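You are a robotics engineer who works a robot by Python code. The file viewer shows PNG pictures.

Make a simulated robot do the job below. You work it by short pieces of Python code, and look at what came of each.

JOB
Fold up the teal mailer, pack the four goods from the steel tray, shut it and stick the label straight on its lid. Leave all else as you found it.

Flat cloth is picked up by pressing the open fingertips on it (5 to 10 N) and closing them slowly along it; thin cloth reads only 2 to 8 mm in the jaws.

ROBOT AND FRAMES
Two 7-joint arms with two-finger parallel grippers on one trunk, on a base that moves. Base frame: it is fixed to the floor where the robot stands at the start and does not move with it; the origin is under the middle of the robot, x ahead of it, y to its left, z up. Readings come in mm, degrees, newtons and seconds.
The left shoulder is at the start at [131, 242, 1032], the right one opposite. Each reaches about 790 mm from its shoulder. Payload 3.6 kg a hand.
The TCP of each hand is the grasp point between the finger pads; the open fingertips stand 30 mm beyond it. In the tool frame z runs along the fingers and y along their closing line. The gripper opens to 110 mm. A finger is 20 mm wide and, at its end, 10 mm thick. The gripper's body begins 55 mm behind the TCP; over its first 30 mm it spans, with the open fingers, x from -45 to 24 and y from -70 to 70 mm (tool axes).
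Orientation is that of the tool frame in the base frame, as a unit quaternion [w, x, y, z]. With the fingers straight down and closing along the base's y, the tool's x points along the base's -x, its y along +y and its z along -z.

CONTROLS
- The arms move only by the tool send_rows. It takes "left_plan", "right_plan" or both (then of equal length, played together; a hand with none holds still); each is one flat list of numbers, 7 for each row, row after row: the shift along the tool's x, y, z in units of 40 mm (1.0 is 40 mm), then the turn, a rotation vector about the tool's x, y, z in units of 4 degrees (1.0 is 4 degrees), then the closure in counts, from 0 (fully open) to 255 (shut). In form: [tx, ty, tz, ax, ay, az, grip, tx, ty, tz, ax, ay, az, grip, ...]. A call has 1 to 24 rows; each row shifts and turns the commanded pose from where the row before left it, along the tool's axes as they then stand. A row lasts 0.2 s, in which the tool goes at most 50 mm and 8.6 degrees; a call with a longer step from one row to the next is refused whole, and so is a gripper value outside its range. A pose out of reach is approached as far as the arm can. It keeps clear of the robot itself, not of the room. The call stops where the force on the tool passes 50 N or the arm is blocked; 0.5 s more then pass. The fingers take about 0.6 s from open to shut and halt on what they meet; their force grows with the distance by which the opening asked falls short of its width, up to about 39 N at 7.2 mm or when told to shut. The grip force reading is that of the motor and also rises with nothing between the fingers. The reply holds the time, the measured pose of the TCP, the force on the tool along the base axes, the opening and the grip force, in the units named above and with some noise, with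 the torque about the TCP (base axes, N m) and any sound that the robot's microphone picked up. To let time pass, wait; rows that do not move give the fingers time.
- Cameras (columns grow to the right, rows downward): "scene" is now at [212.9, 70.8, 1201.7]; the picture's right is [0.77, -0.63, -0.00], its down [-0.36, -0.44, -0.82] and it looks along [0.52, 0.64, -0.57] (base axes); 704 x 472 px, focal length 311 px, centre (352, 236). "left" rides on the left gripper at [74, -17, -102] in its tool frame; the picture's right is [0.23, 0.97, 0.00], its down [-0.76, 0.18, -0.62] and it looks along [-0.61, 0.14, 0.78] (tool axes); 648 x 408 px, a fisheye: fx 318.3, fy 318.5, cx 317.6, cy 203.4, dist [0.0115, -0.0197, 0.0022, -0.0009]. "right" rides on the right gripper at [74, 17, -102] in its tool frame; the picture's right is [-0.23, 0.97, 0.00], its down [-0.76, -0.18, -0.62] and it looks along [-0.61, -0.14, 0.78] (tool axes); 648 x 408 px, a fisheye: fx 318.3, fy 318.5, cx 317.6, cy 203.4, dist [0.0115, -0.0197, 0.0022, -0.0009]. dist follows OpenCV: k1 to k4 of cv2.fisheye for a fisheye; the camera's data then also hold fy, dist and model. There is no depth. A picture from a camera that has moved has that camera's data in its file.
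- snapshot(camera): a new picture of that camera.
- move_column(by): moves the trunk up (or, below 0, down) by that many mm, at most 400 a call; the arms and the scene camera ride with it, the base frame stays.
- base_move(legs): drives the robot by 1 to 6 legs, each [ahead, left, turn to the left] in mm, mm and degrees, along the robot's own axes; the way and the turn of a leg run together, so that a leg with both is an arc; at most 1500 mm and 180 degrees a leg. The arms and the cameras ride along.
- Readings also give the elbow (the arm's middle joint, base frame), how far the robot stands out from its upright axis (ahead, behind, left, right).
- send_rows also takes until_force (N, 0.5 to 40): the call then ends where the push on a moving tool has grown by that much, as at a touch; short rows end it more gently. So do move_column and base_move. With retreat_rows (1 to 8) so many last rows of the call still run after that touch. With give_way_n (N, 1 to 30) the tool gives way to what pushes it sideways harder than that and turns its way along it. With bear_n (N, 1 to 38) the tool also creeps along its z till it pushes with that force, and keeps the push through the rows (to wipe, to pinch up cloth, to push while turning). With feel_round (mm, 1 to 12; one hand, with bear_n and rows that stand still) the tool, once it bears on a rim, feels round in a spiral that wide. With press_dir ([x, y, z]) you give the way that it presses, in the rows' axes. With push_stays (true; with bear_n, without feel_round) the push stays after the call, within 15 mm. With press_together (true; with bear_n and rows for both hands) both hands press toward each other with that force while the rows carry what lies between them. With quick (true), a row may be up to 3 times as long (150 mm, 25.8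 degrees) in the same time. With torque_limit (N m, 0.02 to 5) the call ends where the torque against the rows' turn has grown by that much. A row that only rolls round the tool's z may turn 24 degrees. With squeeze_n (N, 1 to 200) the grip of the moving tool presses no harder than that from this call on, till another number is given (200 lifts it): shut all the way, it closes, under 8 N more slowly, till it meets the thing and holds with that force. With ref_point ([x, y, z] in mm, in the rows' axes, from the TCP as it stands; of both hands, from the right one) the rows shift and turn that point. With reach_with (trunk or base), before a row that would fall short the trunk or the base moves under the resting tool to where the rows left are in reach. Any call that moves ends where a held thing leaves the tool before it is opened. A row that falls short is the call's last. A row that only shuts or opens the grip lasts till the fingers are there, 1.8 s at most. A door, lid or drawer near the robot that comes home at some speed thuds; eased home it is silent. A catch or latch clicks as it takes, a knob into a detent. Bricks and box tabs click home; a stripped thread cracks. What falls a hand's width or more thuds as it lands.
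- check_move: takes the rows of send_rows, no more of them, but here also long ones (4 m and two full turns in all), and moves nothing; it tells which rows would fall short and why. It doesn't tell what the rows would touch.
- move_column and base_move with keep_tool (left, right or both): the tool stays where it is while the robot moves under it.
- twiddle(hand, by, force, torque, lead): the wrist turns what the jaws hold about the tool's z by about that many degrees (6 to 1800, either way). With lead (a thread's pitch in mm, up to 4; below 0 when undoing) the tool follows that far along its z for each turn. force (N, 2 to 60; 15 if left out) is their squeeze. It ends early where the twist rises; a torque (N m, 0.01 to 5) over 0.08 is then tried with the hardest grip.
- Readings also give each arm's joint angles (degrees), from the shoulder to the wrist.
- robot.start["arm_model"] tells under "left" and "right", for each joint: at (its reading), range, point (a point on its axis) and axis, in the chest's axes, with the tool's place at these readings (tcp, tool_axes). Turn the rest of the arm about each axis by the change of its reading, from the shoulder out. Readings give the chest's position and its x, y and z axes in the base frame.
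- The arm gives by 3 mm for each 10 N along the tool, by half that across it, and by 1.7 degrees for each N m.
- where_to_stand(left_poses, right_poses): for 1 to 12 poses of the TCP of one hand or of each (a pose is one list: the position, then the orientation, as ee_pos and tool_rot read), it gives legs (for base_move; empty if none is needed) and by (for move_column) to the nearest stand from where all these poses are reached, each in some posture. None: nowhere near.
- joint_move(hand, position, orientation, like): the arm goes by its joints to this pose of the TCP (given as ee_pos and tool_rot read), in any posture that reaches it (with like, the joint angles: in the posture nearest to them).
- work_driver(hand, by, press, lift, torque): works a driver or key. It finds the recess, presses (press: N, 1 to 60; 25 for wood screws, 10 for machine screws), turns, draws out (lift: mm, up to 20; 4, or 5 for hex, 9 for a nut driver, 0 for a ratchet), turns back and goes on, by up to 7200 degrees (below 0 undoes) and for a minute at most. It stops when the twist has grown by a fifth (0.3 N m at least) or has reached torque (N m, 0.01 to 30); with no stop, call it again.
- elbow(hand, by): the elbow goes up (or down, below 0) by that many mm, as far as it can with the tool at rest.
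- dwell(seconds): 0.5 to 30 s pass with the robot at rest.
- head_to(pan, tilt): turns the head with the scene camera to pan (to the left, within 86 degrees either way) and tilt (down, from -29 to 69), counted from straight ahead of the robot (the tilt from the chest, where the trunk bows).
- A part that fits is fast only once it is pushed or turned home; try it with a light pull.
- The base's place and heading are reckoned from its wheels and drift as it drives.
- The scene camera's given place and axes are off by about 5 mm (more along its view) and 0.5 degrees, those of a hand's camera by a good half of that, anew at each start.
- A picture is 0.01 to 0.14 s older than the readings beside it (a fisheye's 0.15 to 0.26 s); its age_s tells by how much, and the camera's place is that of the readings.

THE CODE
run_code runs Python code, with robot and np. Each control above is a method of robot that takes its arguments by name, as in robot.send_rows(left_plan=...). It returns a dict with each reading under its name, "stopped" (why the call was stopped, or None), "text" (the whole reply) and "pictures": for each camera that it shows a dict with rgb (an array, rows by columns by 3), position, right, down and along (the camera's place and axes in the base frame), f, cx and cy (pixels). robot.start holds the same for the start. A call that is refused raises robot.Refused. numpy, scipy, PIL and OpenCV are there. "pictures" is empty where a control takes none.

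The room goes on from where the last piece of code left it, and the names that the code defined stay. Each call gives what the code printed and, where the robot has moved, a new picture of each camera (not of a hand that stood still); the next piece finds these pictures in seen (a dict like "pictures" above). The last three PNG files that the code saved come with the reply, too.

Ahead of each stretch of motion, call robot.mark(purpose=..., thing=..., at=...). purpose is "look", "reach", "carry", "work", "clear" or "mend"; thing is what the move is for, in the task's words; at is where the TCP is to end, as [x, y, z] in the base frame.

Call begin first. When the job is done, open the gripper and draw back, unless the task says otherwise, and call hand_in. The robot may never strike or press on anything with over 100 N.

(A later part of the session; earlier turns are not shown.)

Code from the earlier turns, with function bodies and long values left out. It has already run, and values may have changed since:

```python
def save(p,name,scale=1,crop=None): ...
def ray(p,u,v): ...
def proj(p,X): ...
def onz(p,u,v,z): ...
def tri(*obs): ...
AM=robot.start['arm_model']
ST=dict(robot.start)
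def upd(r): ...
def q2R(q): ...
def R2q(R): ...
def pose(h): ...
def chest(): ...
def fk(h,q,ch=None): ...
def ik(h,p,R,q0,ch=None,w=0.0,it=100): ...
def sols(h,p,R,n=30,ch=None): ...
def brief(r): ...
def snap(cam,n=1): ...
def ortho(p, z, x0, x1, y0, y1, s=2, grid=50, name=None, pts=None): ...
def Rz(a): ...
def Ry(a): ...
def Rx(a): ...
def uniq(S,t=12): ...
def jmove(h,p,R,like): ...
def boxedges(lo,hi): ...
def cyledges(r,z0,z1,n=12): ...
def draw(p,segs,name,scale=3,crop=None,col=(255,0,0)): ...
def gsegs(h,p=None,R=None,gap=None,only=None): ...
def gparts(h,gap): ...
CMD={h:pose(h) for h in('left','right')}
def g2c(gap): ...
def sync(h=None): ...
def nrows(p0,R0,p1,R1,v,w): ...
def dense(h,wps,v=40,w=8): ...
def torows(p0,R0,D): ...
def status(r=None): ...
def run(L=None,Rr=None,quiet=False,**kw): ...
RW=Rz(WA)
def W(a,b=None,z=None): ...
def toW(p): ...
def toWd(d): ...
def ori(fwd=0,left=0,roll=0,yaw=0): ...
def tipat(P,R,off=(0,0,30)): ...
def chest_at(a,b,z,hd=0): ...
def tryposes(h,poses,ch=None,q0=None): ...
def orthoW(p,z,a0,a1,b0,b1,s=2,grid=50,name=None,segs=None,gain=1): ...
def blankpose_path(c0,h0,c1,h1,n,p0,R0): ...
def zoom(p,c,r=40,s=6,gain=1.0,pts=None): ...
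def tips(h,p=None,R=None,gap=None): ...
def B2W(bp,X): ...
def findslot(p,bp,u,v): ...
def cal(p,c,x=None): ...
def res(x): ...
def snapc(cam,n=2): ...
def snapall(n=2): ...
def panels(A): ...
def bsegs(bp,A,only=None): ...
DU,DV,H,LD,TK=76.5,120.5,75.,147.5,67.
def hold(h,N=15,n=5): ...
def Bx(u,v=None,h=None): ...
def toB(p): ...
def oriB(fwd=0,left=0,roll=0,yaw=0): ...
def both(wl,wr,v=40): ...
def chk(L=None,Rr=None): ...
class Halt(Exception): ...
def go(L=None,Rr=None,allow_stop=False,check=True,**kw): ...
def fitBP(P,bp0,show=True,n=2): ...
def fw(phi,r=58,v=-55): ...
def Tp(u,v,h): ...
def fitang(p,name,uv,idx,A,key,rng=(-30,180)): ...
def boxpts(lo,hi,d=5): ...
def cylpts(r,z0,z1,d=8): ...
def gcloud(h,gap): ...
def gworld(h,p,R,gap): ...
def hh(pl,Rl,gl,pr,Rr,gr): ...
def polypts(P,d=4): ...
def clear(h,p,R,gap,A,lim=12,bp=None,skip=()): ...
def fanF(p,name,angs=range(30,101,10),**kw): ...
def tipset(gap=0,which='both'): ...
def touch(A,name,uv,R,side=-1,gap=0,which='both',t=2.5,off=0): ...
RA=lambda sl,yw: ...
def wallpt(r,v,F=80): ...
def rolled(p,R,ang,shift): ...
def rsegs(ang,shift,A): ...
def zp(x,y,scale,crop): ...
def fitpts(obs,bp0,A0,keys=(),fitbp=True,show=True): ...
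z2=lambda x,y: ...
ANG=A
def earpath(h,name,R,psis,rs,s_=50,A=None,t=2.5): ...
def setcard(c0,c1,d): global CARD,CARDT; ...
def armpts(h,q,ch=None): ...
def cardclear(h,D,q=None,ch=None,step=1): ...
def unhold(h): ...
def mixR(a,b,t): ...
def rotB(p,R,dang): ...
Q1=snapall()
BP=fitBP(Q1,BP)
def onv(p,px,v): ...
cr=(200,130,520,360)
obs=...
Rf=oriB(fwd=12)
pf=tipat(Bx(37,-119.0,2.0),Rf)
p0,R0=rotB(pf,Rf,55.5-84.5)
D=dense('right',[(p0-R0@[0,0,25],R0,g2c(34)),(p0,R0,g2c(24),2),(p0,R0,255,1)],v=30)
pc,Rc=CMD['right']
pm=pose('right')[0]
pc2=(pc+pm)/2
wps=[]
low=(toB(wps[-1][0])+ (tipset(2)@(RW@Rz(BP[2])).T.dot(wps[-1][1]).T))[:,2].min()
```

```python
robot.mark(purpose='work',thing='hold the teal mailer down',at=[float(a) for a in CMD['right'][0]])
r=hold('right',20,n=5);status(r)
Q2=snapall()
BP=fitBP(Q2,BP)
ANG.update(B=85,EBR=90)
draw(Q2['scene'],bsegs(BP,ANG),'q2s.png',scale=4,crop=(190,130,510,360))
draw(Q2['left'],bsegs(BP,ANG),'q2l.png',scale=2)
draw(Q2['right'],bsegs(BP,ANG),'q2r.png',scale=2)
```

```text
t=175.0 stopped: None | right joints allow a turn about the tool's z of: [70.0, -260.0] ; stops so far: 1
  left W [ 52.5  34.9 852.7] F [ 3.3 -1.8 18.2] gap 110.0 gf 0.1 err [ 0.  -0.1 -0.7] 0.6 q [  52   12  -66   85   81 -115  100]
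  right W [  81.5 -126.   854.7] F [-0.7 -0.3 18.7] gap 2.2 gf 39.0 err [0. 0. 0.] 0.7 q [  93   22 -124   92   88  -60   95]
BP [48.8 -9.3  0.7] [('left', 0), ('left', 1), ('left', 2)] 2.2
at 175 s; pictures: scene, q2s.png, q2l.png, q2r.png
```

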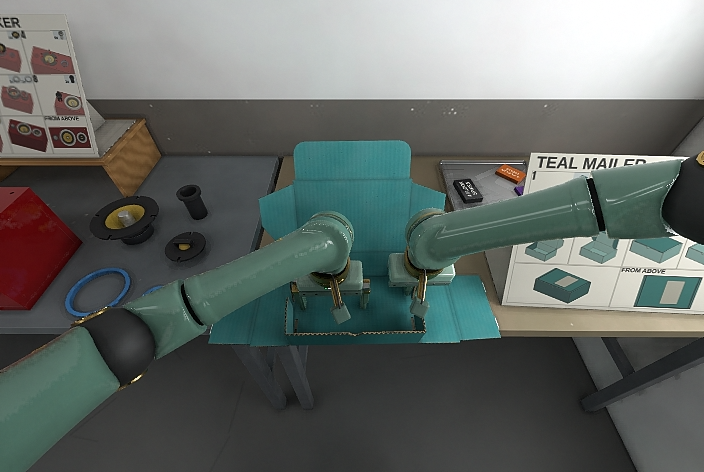

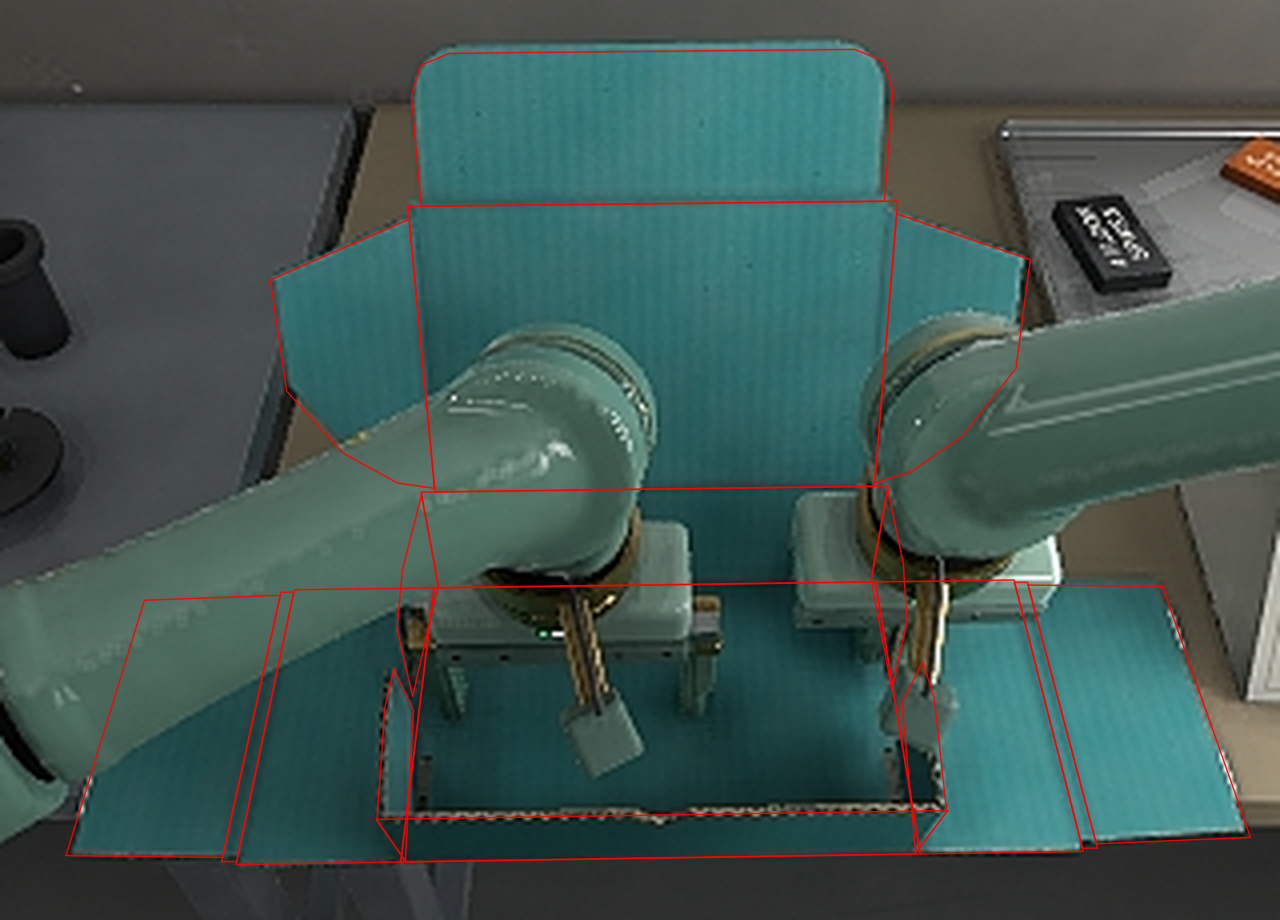

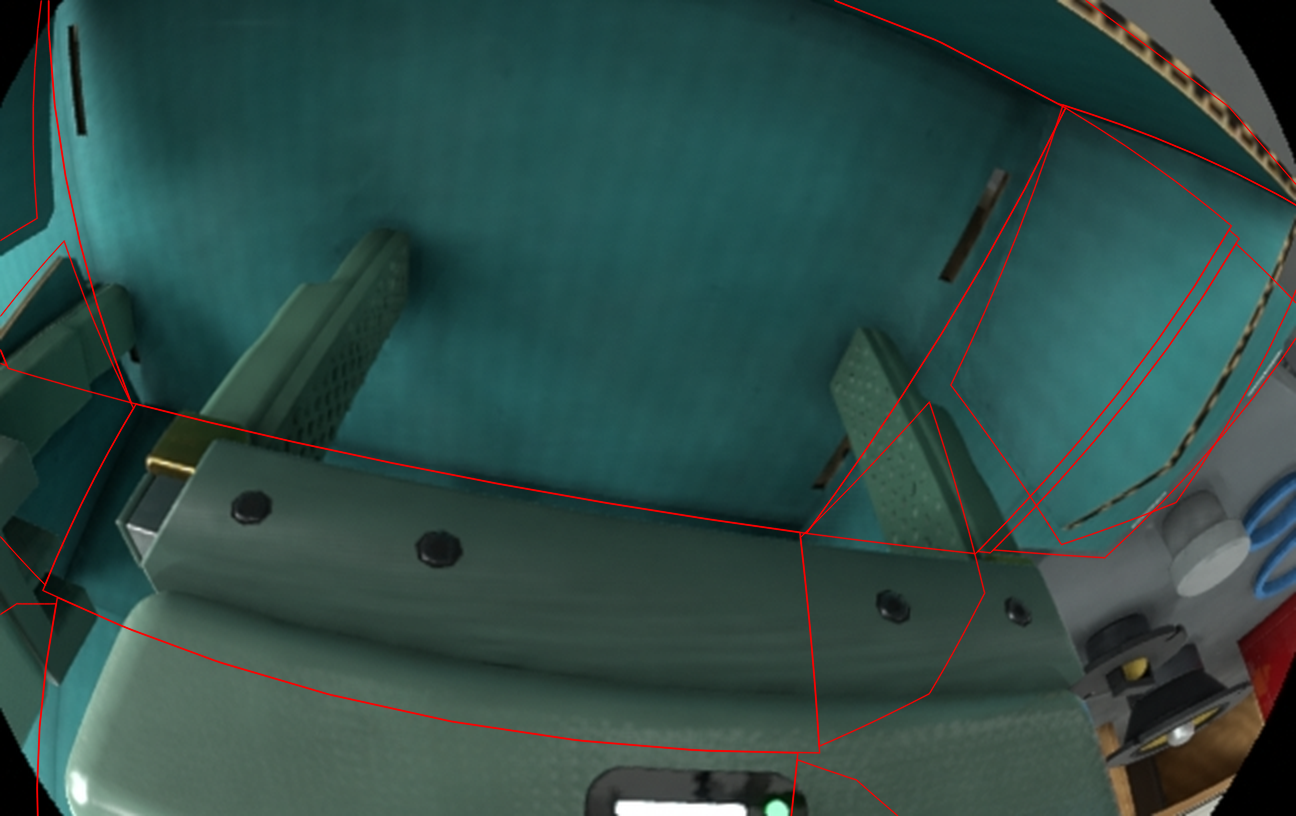

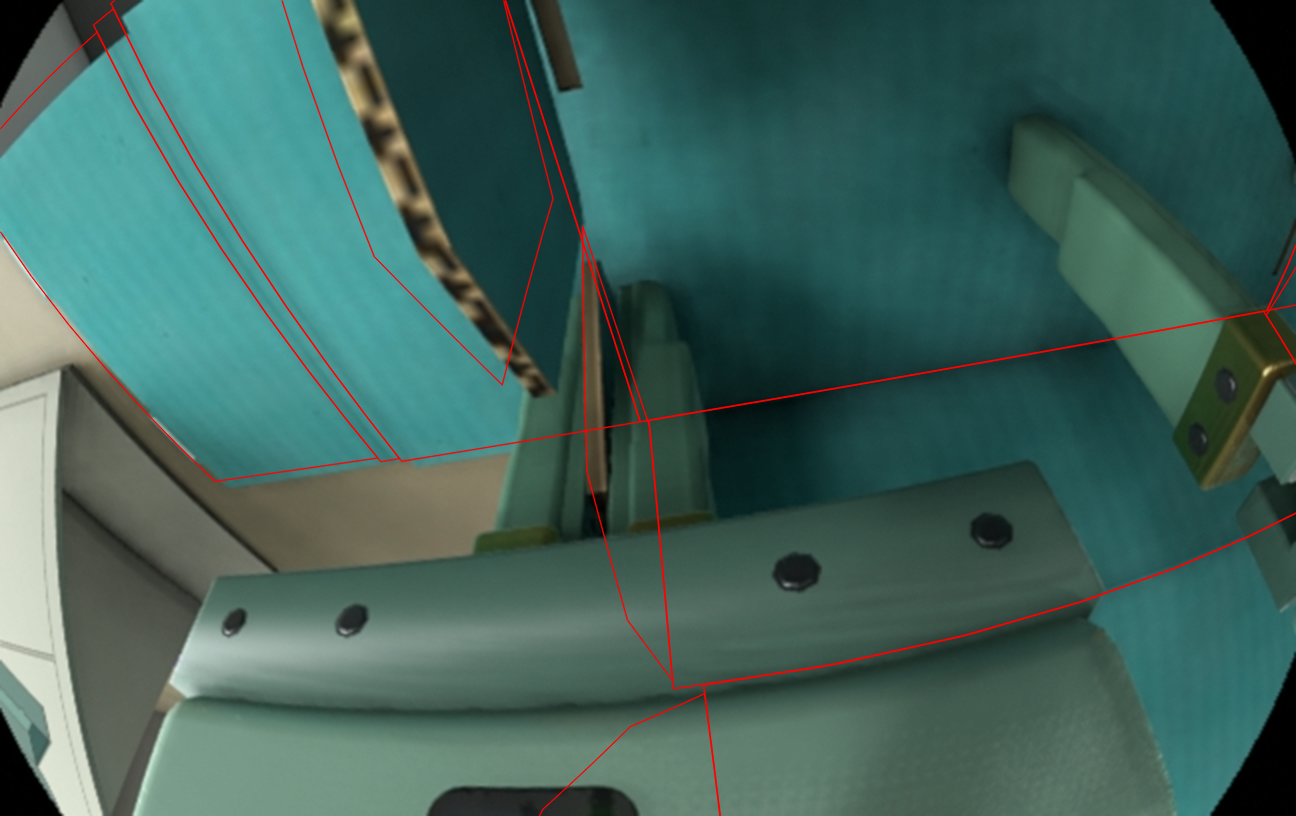

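```python
BP=np.array([49.6,-8.0,1.2])
orthoW(Q2['scene'],821.3,-80,140,-350,650,s=1.4,grid=50,name='o1.png',gain=1.5)
RBX=lambda: RW@Rz(BP[2])
def flapA(sg,S,T,A=None,split=.5):
    n='L' if sg>0 else 'R';return dict(A or ANG,**{'S'+n:S,'P'+n:T*split,'I'+n:T*(1-split)})
def pinchpose(sg,S,T,al=55,uv=(-50,252),back=0,flip=1,split=.5):
    _,Rp,tp=panels(flapA(sg,S,T,split=split))['I'+('L' if sg>0 else 'R')]
    z=np.array([np.sin(np.radians(al)),-sg*np.cos(np.radians(al)),0]);y=np.array([0,0,-sg*flip*1.]);x=np.cross(y,z)
    R=RBX()@Rp@np.c_[x,y,z];P=Bx(Rp@[uv[0],sg*uv[1],0]+tp+[0,0,-1.35])
    return tipat(P,R,(0,0,30+back)),R
print(np.round(pinchpose(1,90,0)[1].T@oriB(fwd=55),2))
path=[(0,0),(3,30),(6,60),(9,90),(12,128),(40,102),(65,78),(90,55)]
for al in(40,55,70):
    print('alpha',al)
    tryposes('left',[(Bx(-60,150,150),oriB(fwd=30,left=-20)),pinchpose(1,0,0,al,back=60)]+[pinchpose(1,S,T,al) for S,T in path])
```

```text
[[ 1. -0. -0.]
 [ 0.  1.  0.]
 [ 0. -0.  1.]]
alpha 40
   left [-13.5 140.7 974. ] err 0.2 [ 38  50 -51 137  66 -92  93] elbow [-223.6  459.  1061.8] d 276
   left [-64.9 310.6 822.6] err 0.1 [ 17  64 -75  80  16  72  80] elbow [-315.4  502.8 1079. ] d 497
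   left [-25.4 265.5 822.6] err 0.1 [ 22  58 -75  81  19  62  83] elbow [-296.3  486.9 1060.2] d 494
   left [-25.2 253.5 867.7] err 0.1 [  9  71 -52 113  54   8  58] elbow [-330.7  523.3 1115.9] d 382
   left [-24.5 221.3 900. ] err 0.0 [ -7  46 -18 133  40 -64  72] elbow [-377.4  453.4 1013.8] d 295
   left [-23.6 179.  910.8] err 0.0 [   7   26  -38  134   26 -115   77] elbow [-323.9  356.4  950.8] d 291
   left [-22.6 132.3 891.2] err 0.0 [  15    9  -57  109    4 -141   76] elbow [-289.9  261.9  933. ] d 396
   left [-22.2 112.8 922.5] err 0.0 [  16    4  -57  110    3 -147   73] elbow [-285.4  234.1  932.9] d 393
   left [-21.6  84.4 941.3] err 0.0 [  17   -2  -57  107    2 -151   72] elbow [-280.3  201.8  936. ] d 403
   left [-20.9  49.2 945.9] err 0.0 [  18   -8  -59  100    0 -152   73] elbow [-275.5  168.5  942.9] d 430
alpha 55
   left [-13.5 140.7 974. ] err 0.2 [ 38  50 -51 137  66 -92  93] elbow [-223.6  459.  1061.8] d 276
   left [-80.5 293.  822.6] err 0.0 [-19  50 -27  91   9  51  86] elbow [-422.2  465.6 1036. ] d 461
   left [-30.6 259.6 822.6] err 0.1 [-10  45 -31  90  10  42  90] elbow [-393.4  447.2 1010.2] d 466
   left [-30.4 248.5 864.6] err 0.1 [-21  47 -16 115  16  -2  79] elbow [-429.3  457.1 1029.2] d 370
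   left [-29.7 218.9 894.7] err 0.1 [-17  38 -18 132  10 -49  75] elbow [-425.6  422.9  997. ] d 298
   left [-28.9 179.8 905.1] err 0.0 [ -7  24 -34 133  -5 -85  64] elbow [-394.2  348.2  948.4] d 293
   left [-28.  136.6 887.5] err 0.2 [   2   12  -51  113  -30 -105   54] elbow [-358.3  277.7  927.8] d 379
   left [-27.6 117.2 919. ] err 0.0 [   3    8  -52  115  -30 -110   49] elbow [-351.1  254.8  925.6] d 370
   left [-27.   88.9 937.9] err 0.0 [   5    2  -54  114  -31 -113   47] elbow [-343.   225.3  925.4] d 377
   left [-26.3  53.9 942.5] err 0.0 [   7   -3  -57  108  -34 -116   48] elbow [-335.   193.6  928.5] d 401
alpha 70
   left [-13.5 140.7 974. ] err 0.2 [ 38  50 -51 137  66 -92  93] elbow [-223.6  459.  1061.8] d 276
   left [-90.9 271.9 822.6] err 0.0 [-31  24  -4  99 -11  37  97] elbow [-504.3  358.9  991.8] d 435
   left [-34.1 252.6 822.6] err 0.1 [-21  22  -8  96 -10  30 100] elbow [-462.2  350.7  967.2] d 446
   left [-33.9 242.6 860.8] err 0.1 [-26  24  -7 114 -17   1  92] elbow [-482.9  358.9  980.1] d 375
   left [-33.3 216.  888.4] err 0.1 [-24  25 -15 126 -24 -30  81] elbow [-473.7  360.1  976.3] d 324
   left [-32.6 180.8 898.2] err 0.0 [-18  20 -29 127 -35 -55  64] elbow [-450.6  329.1  954.9] d 319
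   left [-31.7 141.8 883. ] err 0.0 [-11  13 -41 114 -55 -72  47] elbow [-421.7  284.7  936.1] d 376
   left [-31.3 122.6 914.7] err 0.0 [-10   9 -43 118 -54 -75  40] elbow [-418.1  266.5  933. ] d 361
   left [-30.8  94.3 933.7] err 0.0 [ -8   5 -46 117 -55 -78  36] elbow [-411.6  240.3  930.2] d 362
   left [-30.   59.5 938.6] err 0.0 [ -7   0 -49 113 -58 -81  35] elbow [-402.9  211.1  929.7] d 381
at 175 s; pictures: o1.png
```

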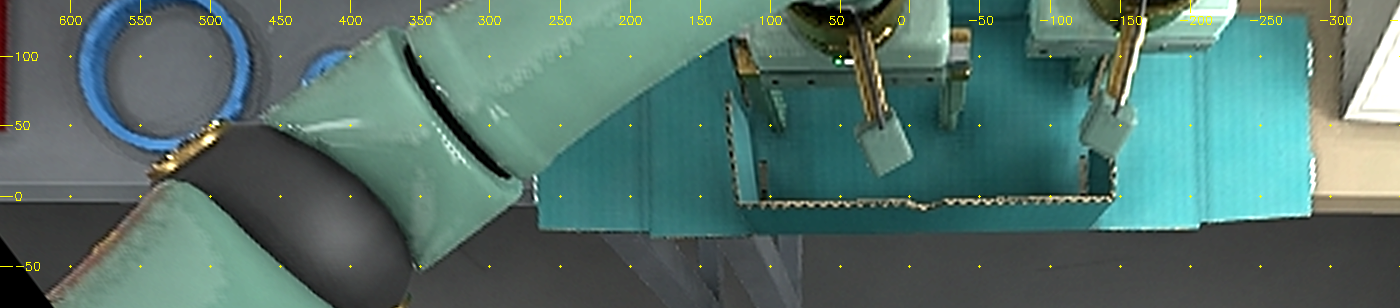

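```python
print(np.array(AM['left']['range']).round())
ANG.update(EFL=88,EFR=90,F=80)
path=[(0,0),(2,30),(5,60),(9,90),(18,116),(40,95),(65,70),(88,47)]
for al in(45,55,62):
    print('alpha',al)
    for S,T in path:
        p,R=pinchpose(1,S,T,al,uv=(-51,250))
        print(' ',S,T,toW(p),'wrist',toW(p-R@[0,0,190]),clear('left',p,R,2,flapA(1,S,T),lim=20,skip=('IL',)),hh(p,R,2,*pose('right'),2)[0])
unhold('left');pl,Rl=CMD['left']
for al in(45,55,62):
    pp,Rp_=pinchpose(1,0,0,al,uv=(-51,250),back=55)
    D=dense('left',[(pl+[0,0,105],Rl,0),(Bx(-90,220,125),mixR(Rl,Rp_,.6),g2c(60)),(pp,Rp_,g2c(36))]+[(*pinchpose(1,S,T,al,uv=(-51,250)),255) for S,T in path])
    print(al,len(D),chk(D))
```

```text
[[ -66.  170.]
 [ -23.  147.]
 [-147.  147.]
 [   2.  144.]
 [-164.  164.]
 [-164.  164.]
 [-172.  172.]]
alpha 45
  0 0 [-28.3 261.6 822.6] wrist [-165.4  393.1  822.6] ['low 769'] 320.2
  2 30 [-28.1 251.  863.2] wrist [-164.8  362.1  934.4] ['low 829'] 304.0
  5 60 [-27.4 221.  894.7] wrist [-162.9  275.  1016.4] [] 279.6
  9 90 [-26.6 179.5 907.1] wrist [-160.4  155.7 1039.8] [] 207.2
  18 116 [-25.7 137.9 901.6] wrist [-158.1   41.8  998.3] ['f-/F 8', 'body/F 8', 'f-/EFL 7'] 135.6
  40 95 [-25.3 121.6 926.4] wrist [-157.7   23.8 1021.4] ['f-/F 16', 'f-/EFL 13'] 118.3
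  65 70 [-24.8  94.  946.3] wrist [-157.1   -3.8 1041.3] ['f-/EFL 18'] 93.7
  88 47 [-24.1  63.2 953. ] wrist [-156.5  -34.6 1048. ] [] 68.3
alpha 55
  0 0 [-31.6 257.6 822.6] wrist [-189.4  363.3  822.6] ['low 769'] 318.9
  2 30 [-31.3 247.5 861.1] wrist [-188.9  336.7  918.9] ['low 822'] 302.9
  5 60 [-30.8 219.2 891. ] wrist [-187.3  262.   989.8] [] 275.9
  9 90 [-29.9 180.1 903.1] wrist [-185.2  159.8 1010.8] [] 214.0
  18 116 [-29.1 140.6 898.8] wrist [-183.1   61.7  977.1] ['f-/F 8', 'body/F 17', 'f-/EFL 9'] 154.6
  40 95 [-28.8 124.4 923.5] wrist [-182.8   44.1 1000.6] ['f-/F 14', 'f-/EFL 13'] 137.8
  65 70 [-28.2  96.7 943.5] wrist [-182.2   16.4 1020.5] ['f-/EFL 17'] 112.0
  88 47 [-27.5  65.9 950.2] wrist [-181.5  -14.4 1027.2] [] 84.4
alpha 62
  0 0 [-33.4 254.4 822.6] wrist [-203.   340.1  822.6] ['low 769'] 318.2
  2 30 [-33.2 244.8 859.5] wrist [-202.5  317.   906.7] ['low 816'] 302.3
  5 60 [-32.6 217.9 888.2] wrist [-201.1  252.1  969. ] [] 272.4
  9 90 [-31.9 180.5 900. ] wrist [-199.3  163.1  988.1] [] 217.9
  18 116 [-31.1 142.7 896.5] wrist [-197.5   77.3  960.7] ['f-/F 9', 'f-/EFL 10'] 168.2
  40 95 [-30.7 126.5 921.3] wrist [-197.1   60.   984.4] ['f-/F 14', 'f-/EFL 13'] 151.2
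  65 70 [-30.1  98.9 941.3] wrist [-196.5   32.3 1004.3] ['f-/EFL 16'] 124.2
  88 47 [-29.5  68.1 948. ] wrist [-195.9    1.5 1011. ] [] 95.3
check: left hand would fall short: row 24 (row 24: the arm would meet the robot's body; short by 33.0 mm and 0.0 degrees; another posture of the arm reaches the last pose; with reach_with the robot looks for a place from which the rows are in reach)
45 40 False
55 41 True
check: left hand would fall short: row 24 (row 24: the arm would meet the robot's body; short by 21.0 mm and 0.0 degrees; the last pose is in reach with the trunk moved by 50.0 mm; with reach_with the robot looks for a place from which the rows are in reach)
62 41 False
at 175 s; pictures: scene
```

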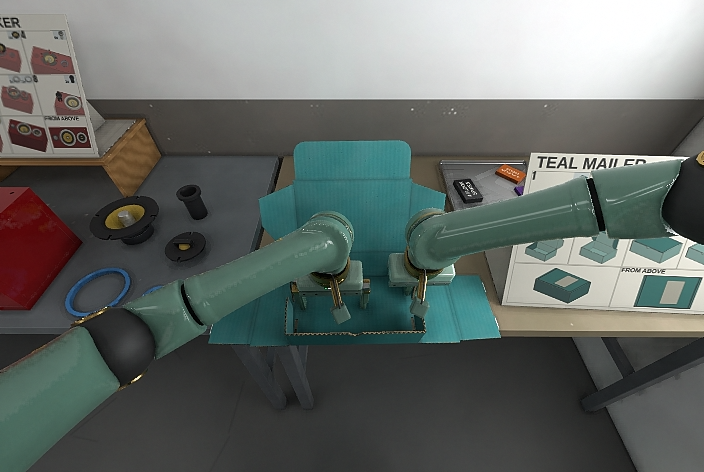

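```python
AL=55;UV=(-51,250)
path=[(0,0),(2,30),(5,60),(9,90),(15,116),(40,90),(65,61),(88,35)]
for S,T in path[3:]:
    p,R=pinchpose(1,S,T,AL,uv=UV);print(S,T,clear('left',p,R,2,flapA(1,S,T),lim=20,skip=('IL',)))
pp,Rp_=pinchpose(1,0,0,AL,uv=UV,back=55)
wa=[(pl+[0,0,30],Rl,g2c(100)),(pl+[0,0,108],mixR(Rl,Rp_,.08),g2c(80)),(Bx(-98,215,120),mixR(Rl,Rp_,.62),g2c(55)),(pp,Rp_,g2c(36))]
D=dense('left',wa,v=45)
for p,R,g in D: 
    c=clear('left',p,R,110*(1-g/255),ANG,lim=12)
    if c: print(toB(p).round(),c)
ok=chk(D+[(*pinchpose(1,S,T,AL,uv=UV),255) for S,T in path]);print(len(D),ok)
if ok:
    robot.mark(purpose='reach',thing='left side flap of the teal mailer',at=[float(a) for a in pp])
    go(D)
    Q3=snapall();draw(Q3['left'],bsegs(BP,ANG),'q3l.png',scale=2)
    draw(Q3['scene'],bsegs(BP,ANG),'q3s.png',scale=4,crop=(160,160,480,390))
```

```text
9 90 []
15 116 ['f-/F 11', 'body/F 18', 'f-/EFL 12']
40 90 ['f-/F 19', 'f-/EFL 18']
65 61 []
88 35 []
[-26.  92. 127.] ['f+/EFL 6']
[-112.  265.   47.] ['low 828']
[-116.  282.   23.] ['low 798']
[-121.  299.   -1.] ['low 769']
15 True
t=178.6 stopped: None | left joints allow a turn about the tool's z of: [310.0, -110.0] ; stops so far: 1
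  left W [-78.8 289.2 823.1] F [-0.4  0.1 -0.8] gap 36.0 gf 0.1 err [-1.5  1.1  0.5] 0.5 q [-12  56 -41  92  22  54  74]
  right W [  81.5 -125.9  854.7] F [-2.5 -0.5 19.2] gap 2.2 gf 39.3 err [-0.   0.1  0. ] 0.7 q [  93   22 -124   92   88  -60   95]
at 179 s; pictures: scene, left, q3l.png, q3s.png
```

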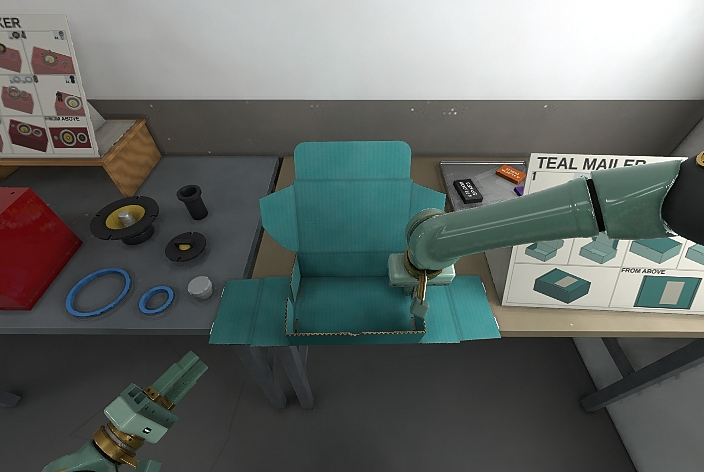

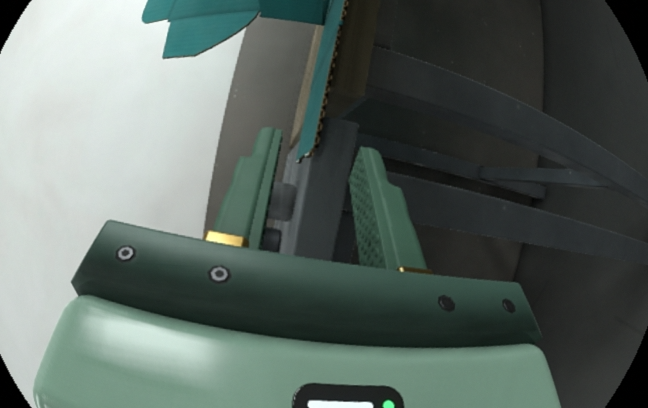

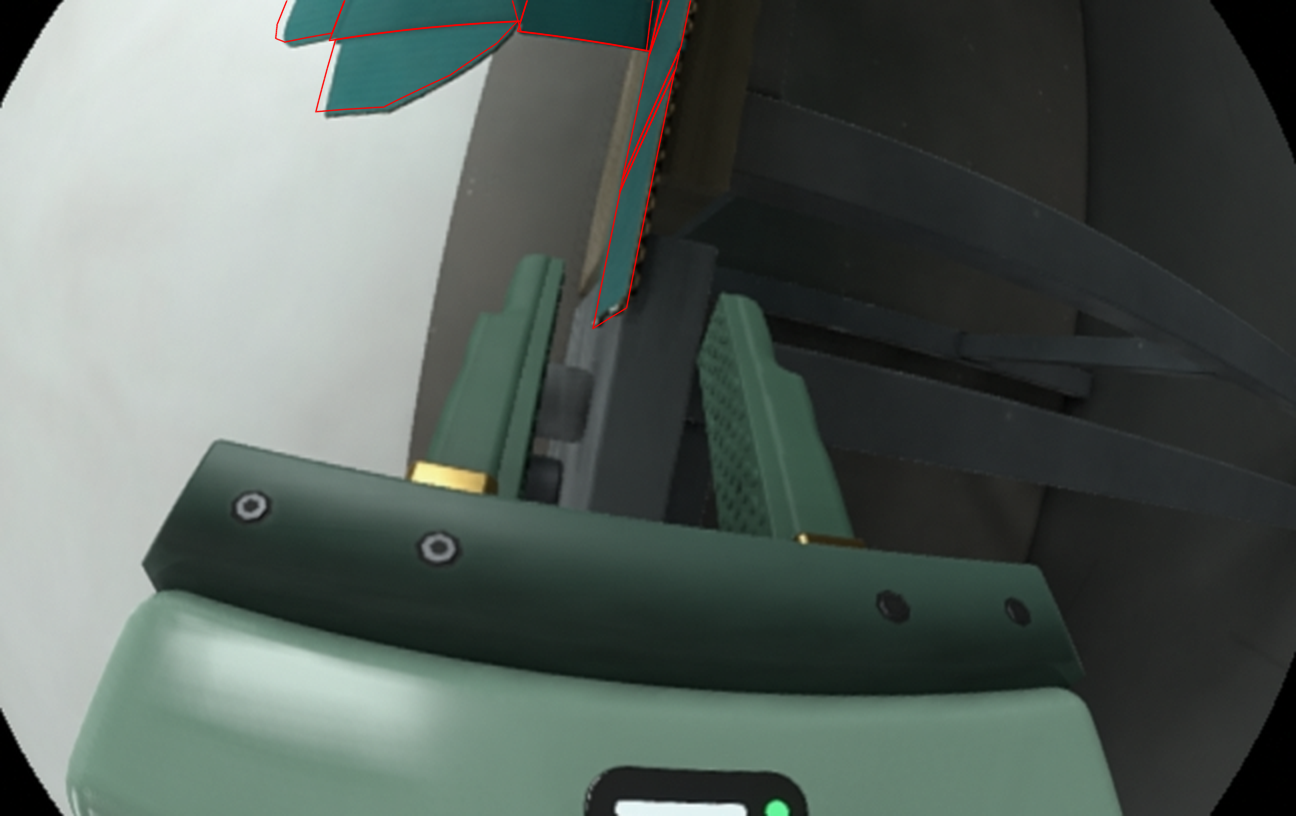

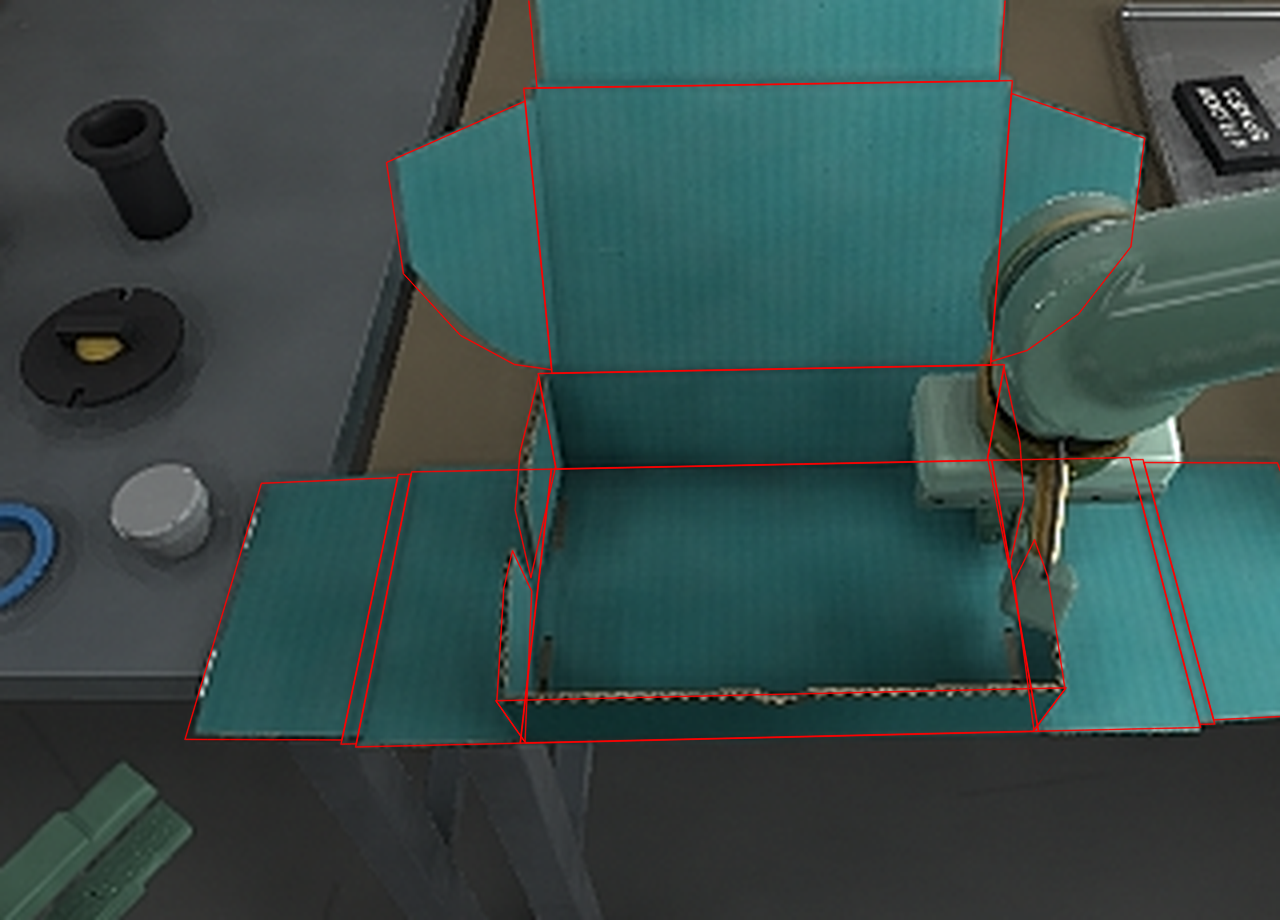

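```python
UV=(-52,250)
pg,Rg=pinchpose(1,0,0,AL,uv=UV)
robot.mark(purpose='reach',thing='left side flap of the teal mailer',at=[float(a) for a in pg])
go(dense('left',[(pg,Rg,g2c(20),3),(pg,Rg,255,1)],v=25))
if 1<ST['left_finger_gap']<4:
    def fpath(sg,pts,n=4):
        out=[]
        for (s0,t0),(s1,t1) in zip(pts[:-1],pts[1:]):
            m=max(1,int(np.ceil(max(abs(s1+t1-s0-t0)/7.5,abs(s1-s0)/9))))
            out+=[(*pinchpose(sg,s0+(s1-s0)*k/m,t0+(t1-t0)*k/m,AL,uv=UV),255) for k in range(1,m+1)]
        return out
    D=fpath(1,[(0,0),(3,27),(6,54)])
    robot.mark(purpose='work',thing='left side flap of the teal mailer',at=[float(a) for a in D[-1][0]])
    go(D)
    print(ST['left_wrist_torque'])
    Q4=snapall();draw(Q4['left'],bsegs(BP,flapA(1,6,54)),'q4l.png',scale=2)
    draw(Q4['scene'],bsegs(BP,flapA(1,6,54)),'q4s.png',scale=4,crop=(160,160,480,390))
```

```text
t=180.8 stopped: None | left joints allow a turn about the tool's z of: [310.0, -110.0] ; stops so far: 1
  left W [-32.8 258.7 823.3] F [-0.4  1.9  0.3] gap 2.0 gf 39.6 err [-0.3  1.2  0.7] 0.5 q [ -4  51 -43  90  24  46  78]
  right W [  81.6 -125.9  854.7] F [-3.2 -1.2 18.7] gap 2.2 gf 39.9 err [0.1 0.1 0. ] 0.7 q [  93   22 -124   92   88  -60   95]
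t=182.9 stopped: None | left joints allow a turn about the tool's z of: [350.0, -100.0] ; stops so far: 1
  left W [-33.7 225.7 890.5] F [-2.8  2.8  1.6] gap 2.0 gf 39.5 err [-1.8  1.6  0.9] 1.1 q [-22  30  -9 131  24 -43  58]
  right W [  81.7 -125.9  854.7] F [-1.7 -0.9 17.8] gap 2.2 gf 39.2 err [0.2 0.1 0. ] 0.6 q [  93   22 -124   92   88  -61   95]
[-0.03, 0.33, -0.25]
at 183 s; pictures: scene, left, q4l.png, q4s.png
```

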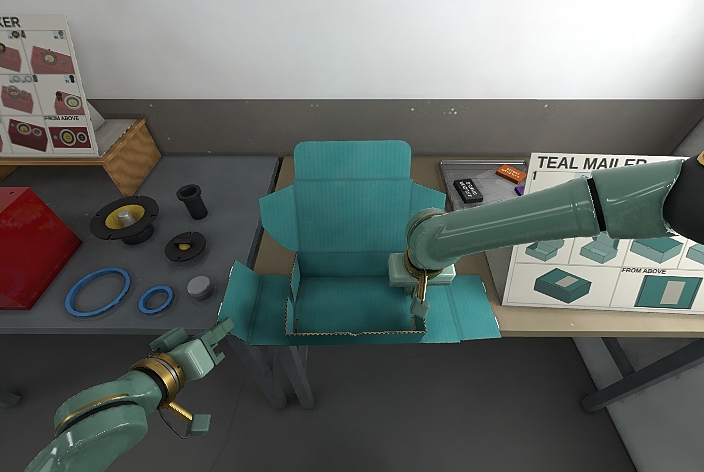

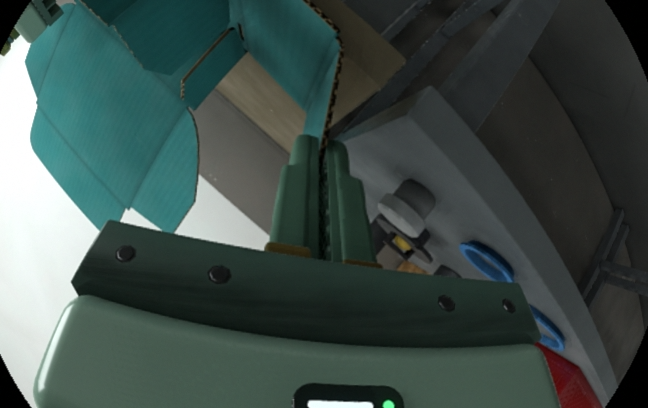

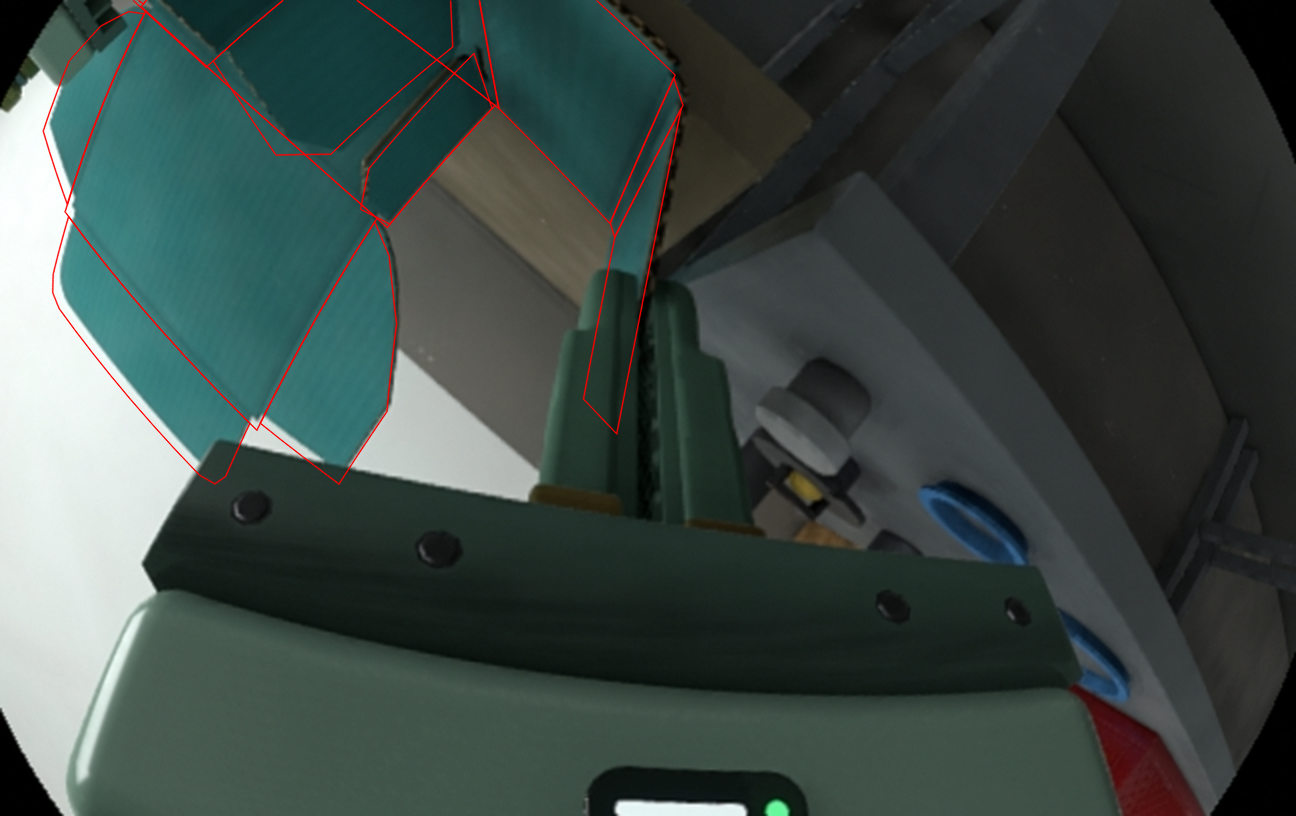

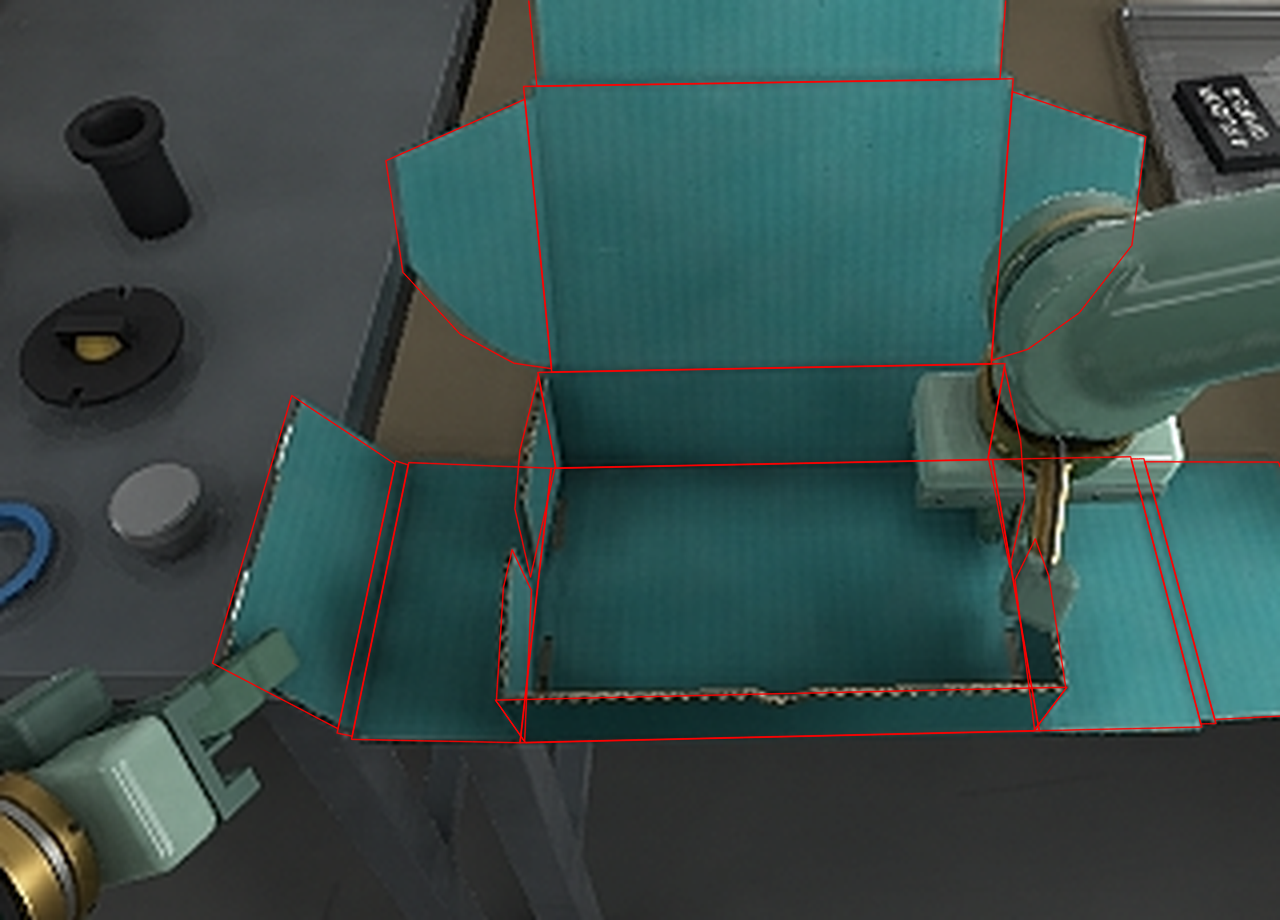

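```python
D=fpath(1,[(6,54),(9,88),(15,116),(40,90),(65,61),(80,44)])
robot.mark(purpose='work',thing='left side flap of the teal mailer',at=[float(a) for a in D[-1][0]])
go(D)
print(ST['left_wrist_torque'])
Q4=snapall();draw(Q4['left'],bsegs(BP,flapA(1,80,44)),'q4l.png',scale=2)
draw(Q4['scene'],bsegs(BP,flapA(1,80,44)),'q4s.png',scale=4,crop=(160,160,480,390))
```

```text
check: left hand would fall short: row 17, 18 (row 17: the arm would meet the robot's body; short by 7.0 mm and 1.0 degrees; the last pose is in reach with the trunk moved by 50.0 mm; with reach_with the robot looks for a place from which the rows are in reach)
Traceback (most recent call last):
  File "code95", line 4, in <module>
    go(D)
    ~~^^^
  File "code35", line 13, in go
    if check and not chk(L,Rr): raise Halt('not in reach')
                                ^^^^^^^^^^^^^^^^^^^^^^^^^^
Halt: not in reach
at 183 s; pictures: scene
```

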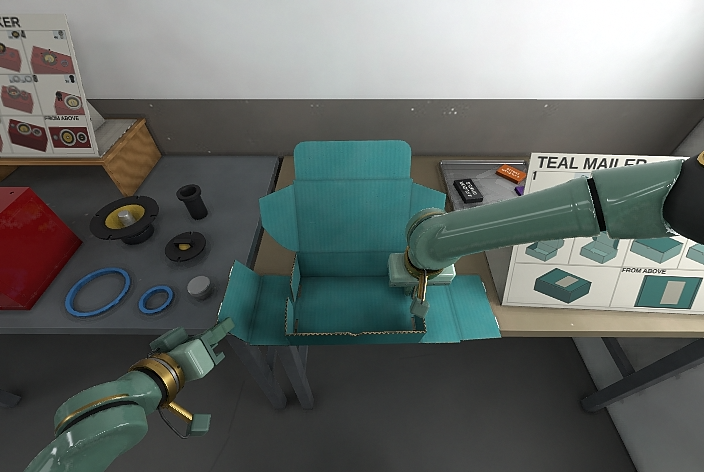

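```python
print(toW(ST['left_elbow']))
for pts in ([(6,54),(9,88),(15,116),(40,82),(65,48),(88,20)],[(6,54),(9,88),(15,116),(40,78),(65,42),(88,12)],[(6,54),(9,88),(15,116),(40,88),(60,62)]):
    print(pts[-1],chk(fpath(1,pts)))
```

```text
[-453.3  388.2  984.9]
check: left hand would fall short: row 19 (row 19: the arm would meet the robot's body; short by 7.0 mm and 1.0 degrees; the last pose is in reach with the trunk moved by 50.0 mm; with reach_with the robot looks for a place from which the rows are in reach)
(88, 20) False
(88, 12) True
(60, 62) True
at 183 s; pictures: scene
```

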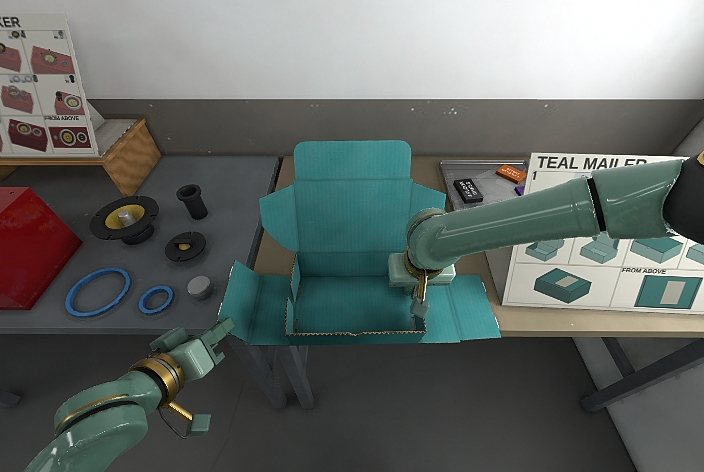

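```python
D=fpath(1,[(6,54),(9,88),(15,118),(40,78),(65,42),(86,13)])
robot.mark(purpose='work',thing='left side flap of the teal mailer',at=[float(a) for a in D[-1][0]])
go(D)
print(ST['left_wrist_torque'],toW(ST['left_elbow']))
Q4=snapall();draw(Q4['left'],bsegs(BP,flapA(1,86,13)),'q4l.png',scale=2)
draw(Q4['scene'],bsegs(BP,flapA(1,86,13)),'q4s.png',scale=4,crop=(160,160,480,390))
```

```text
t=187.4 stopped: None | left joints allow a turn about the tool's z of: [360.0, 0.0] ; stops so far: 1
  left W [-30.1 105.7 969.9] F [-1.   2.   2.4] gap 1.8 gf 39.1 err [-0.8 -0.2  1.5] 0.6 q [ -4   2 -39 136 -10 -99  52]
  right W [  81.9 -125.8  854.7] F [-2.5 -0.6 20.7] gap 2.2 gf 39.2 err [0.4 0.2 0. ] 0.6 q [  93   22 -124   92   88  -61   95]
[0.24, 0.0, 0.04] [-386.7  230.1  929.1]
at 187 s; pictures: scene, left, q4l.png, q4s.png
```

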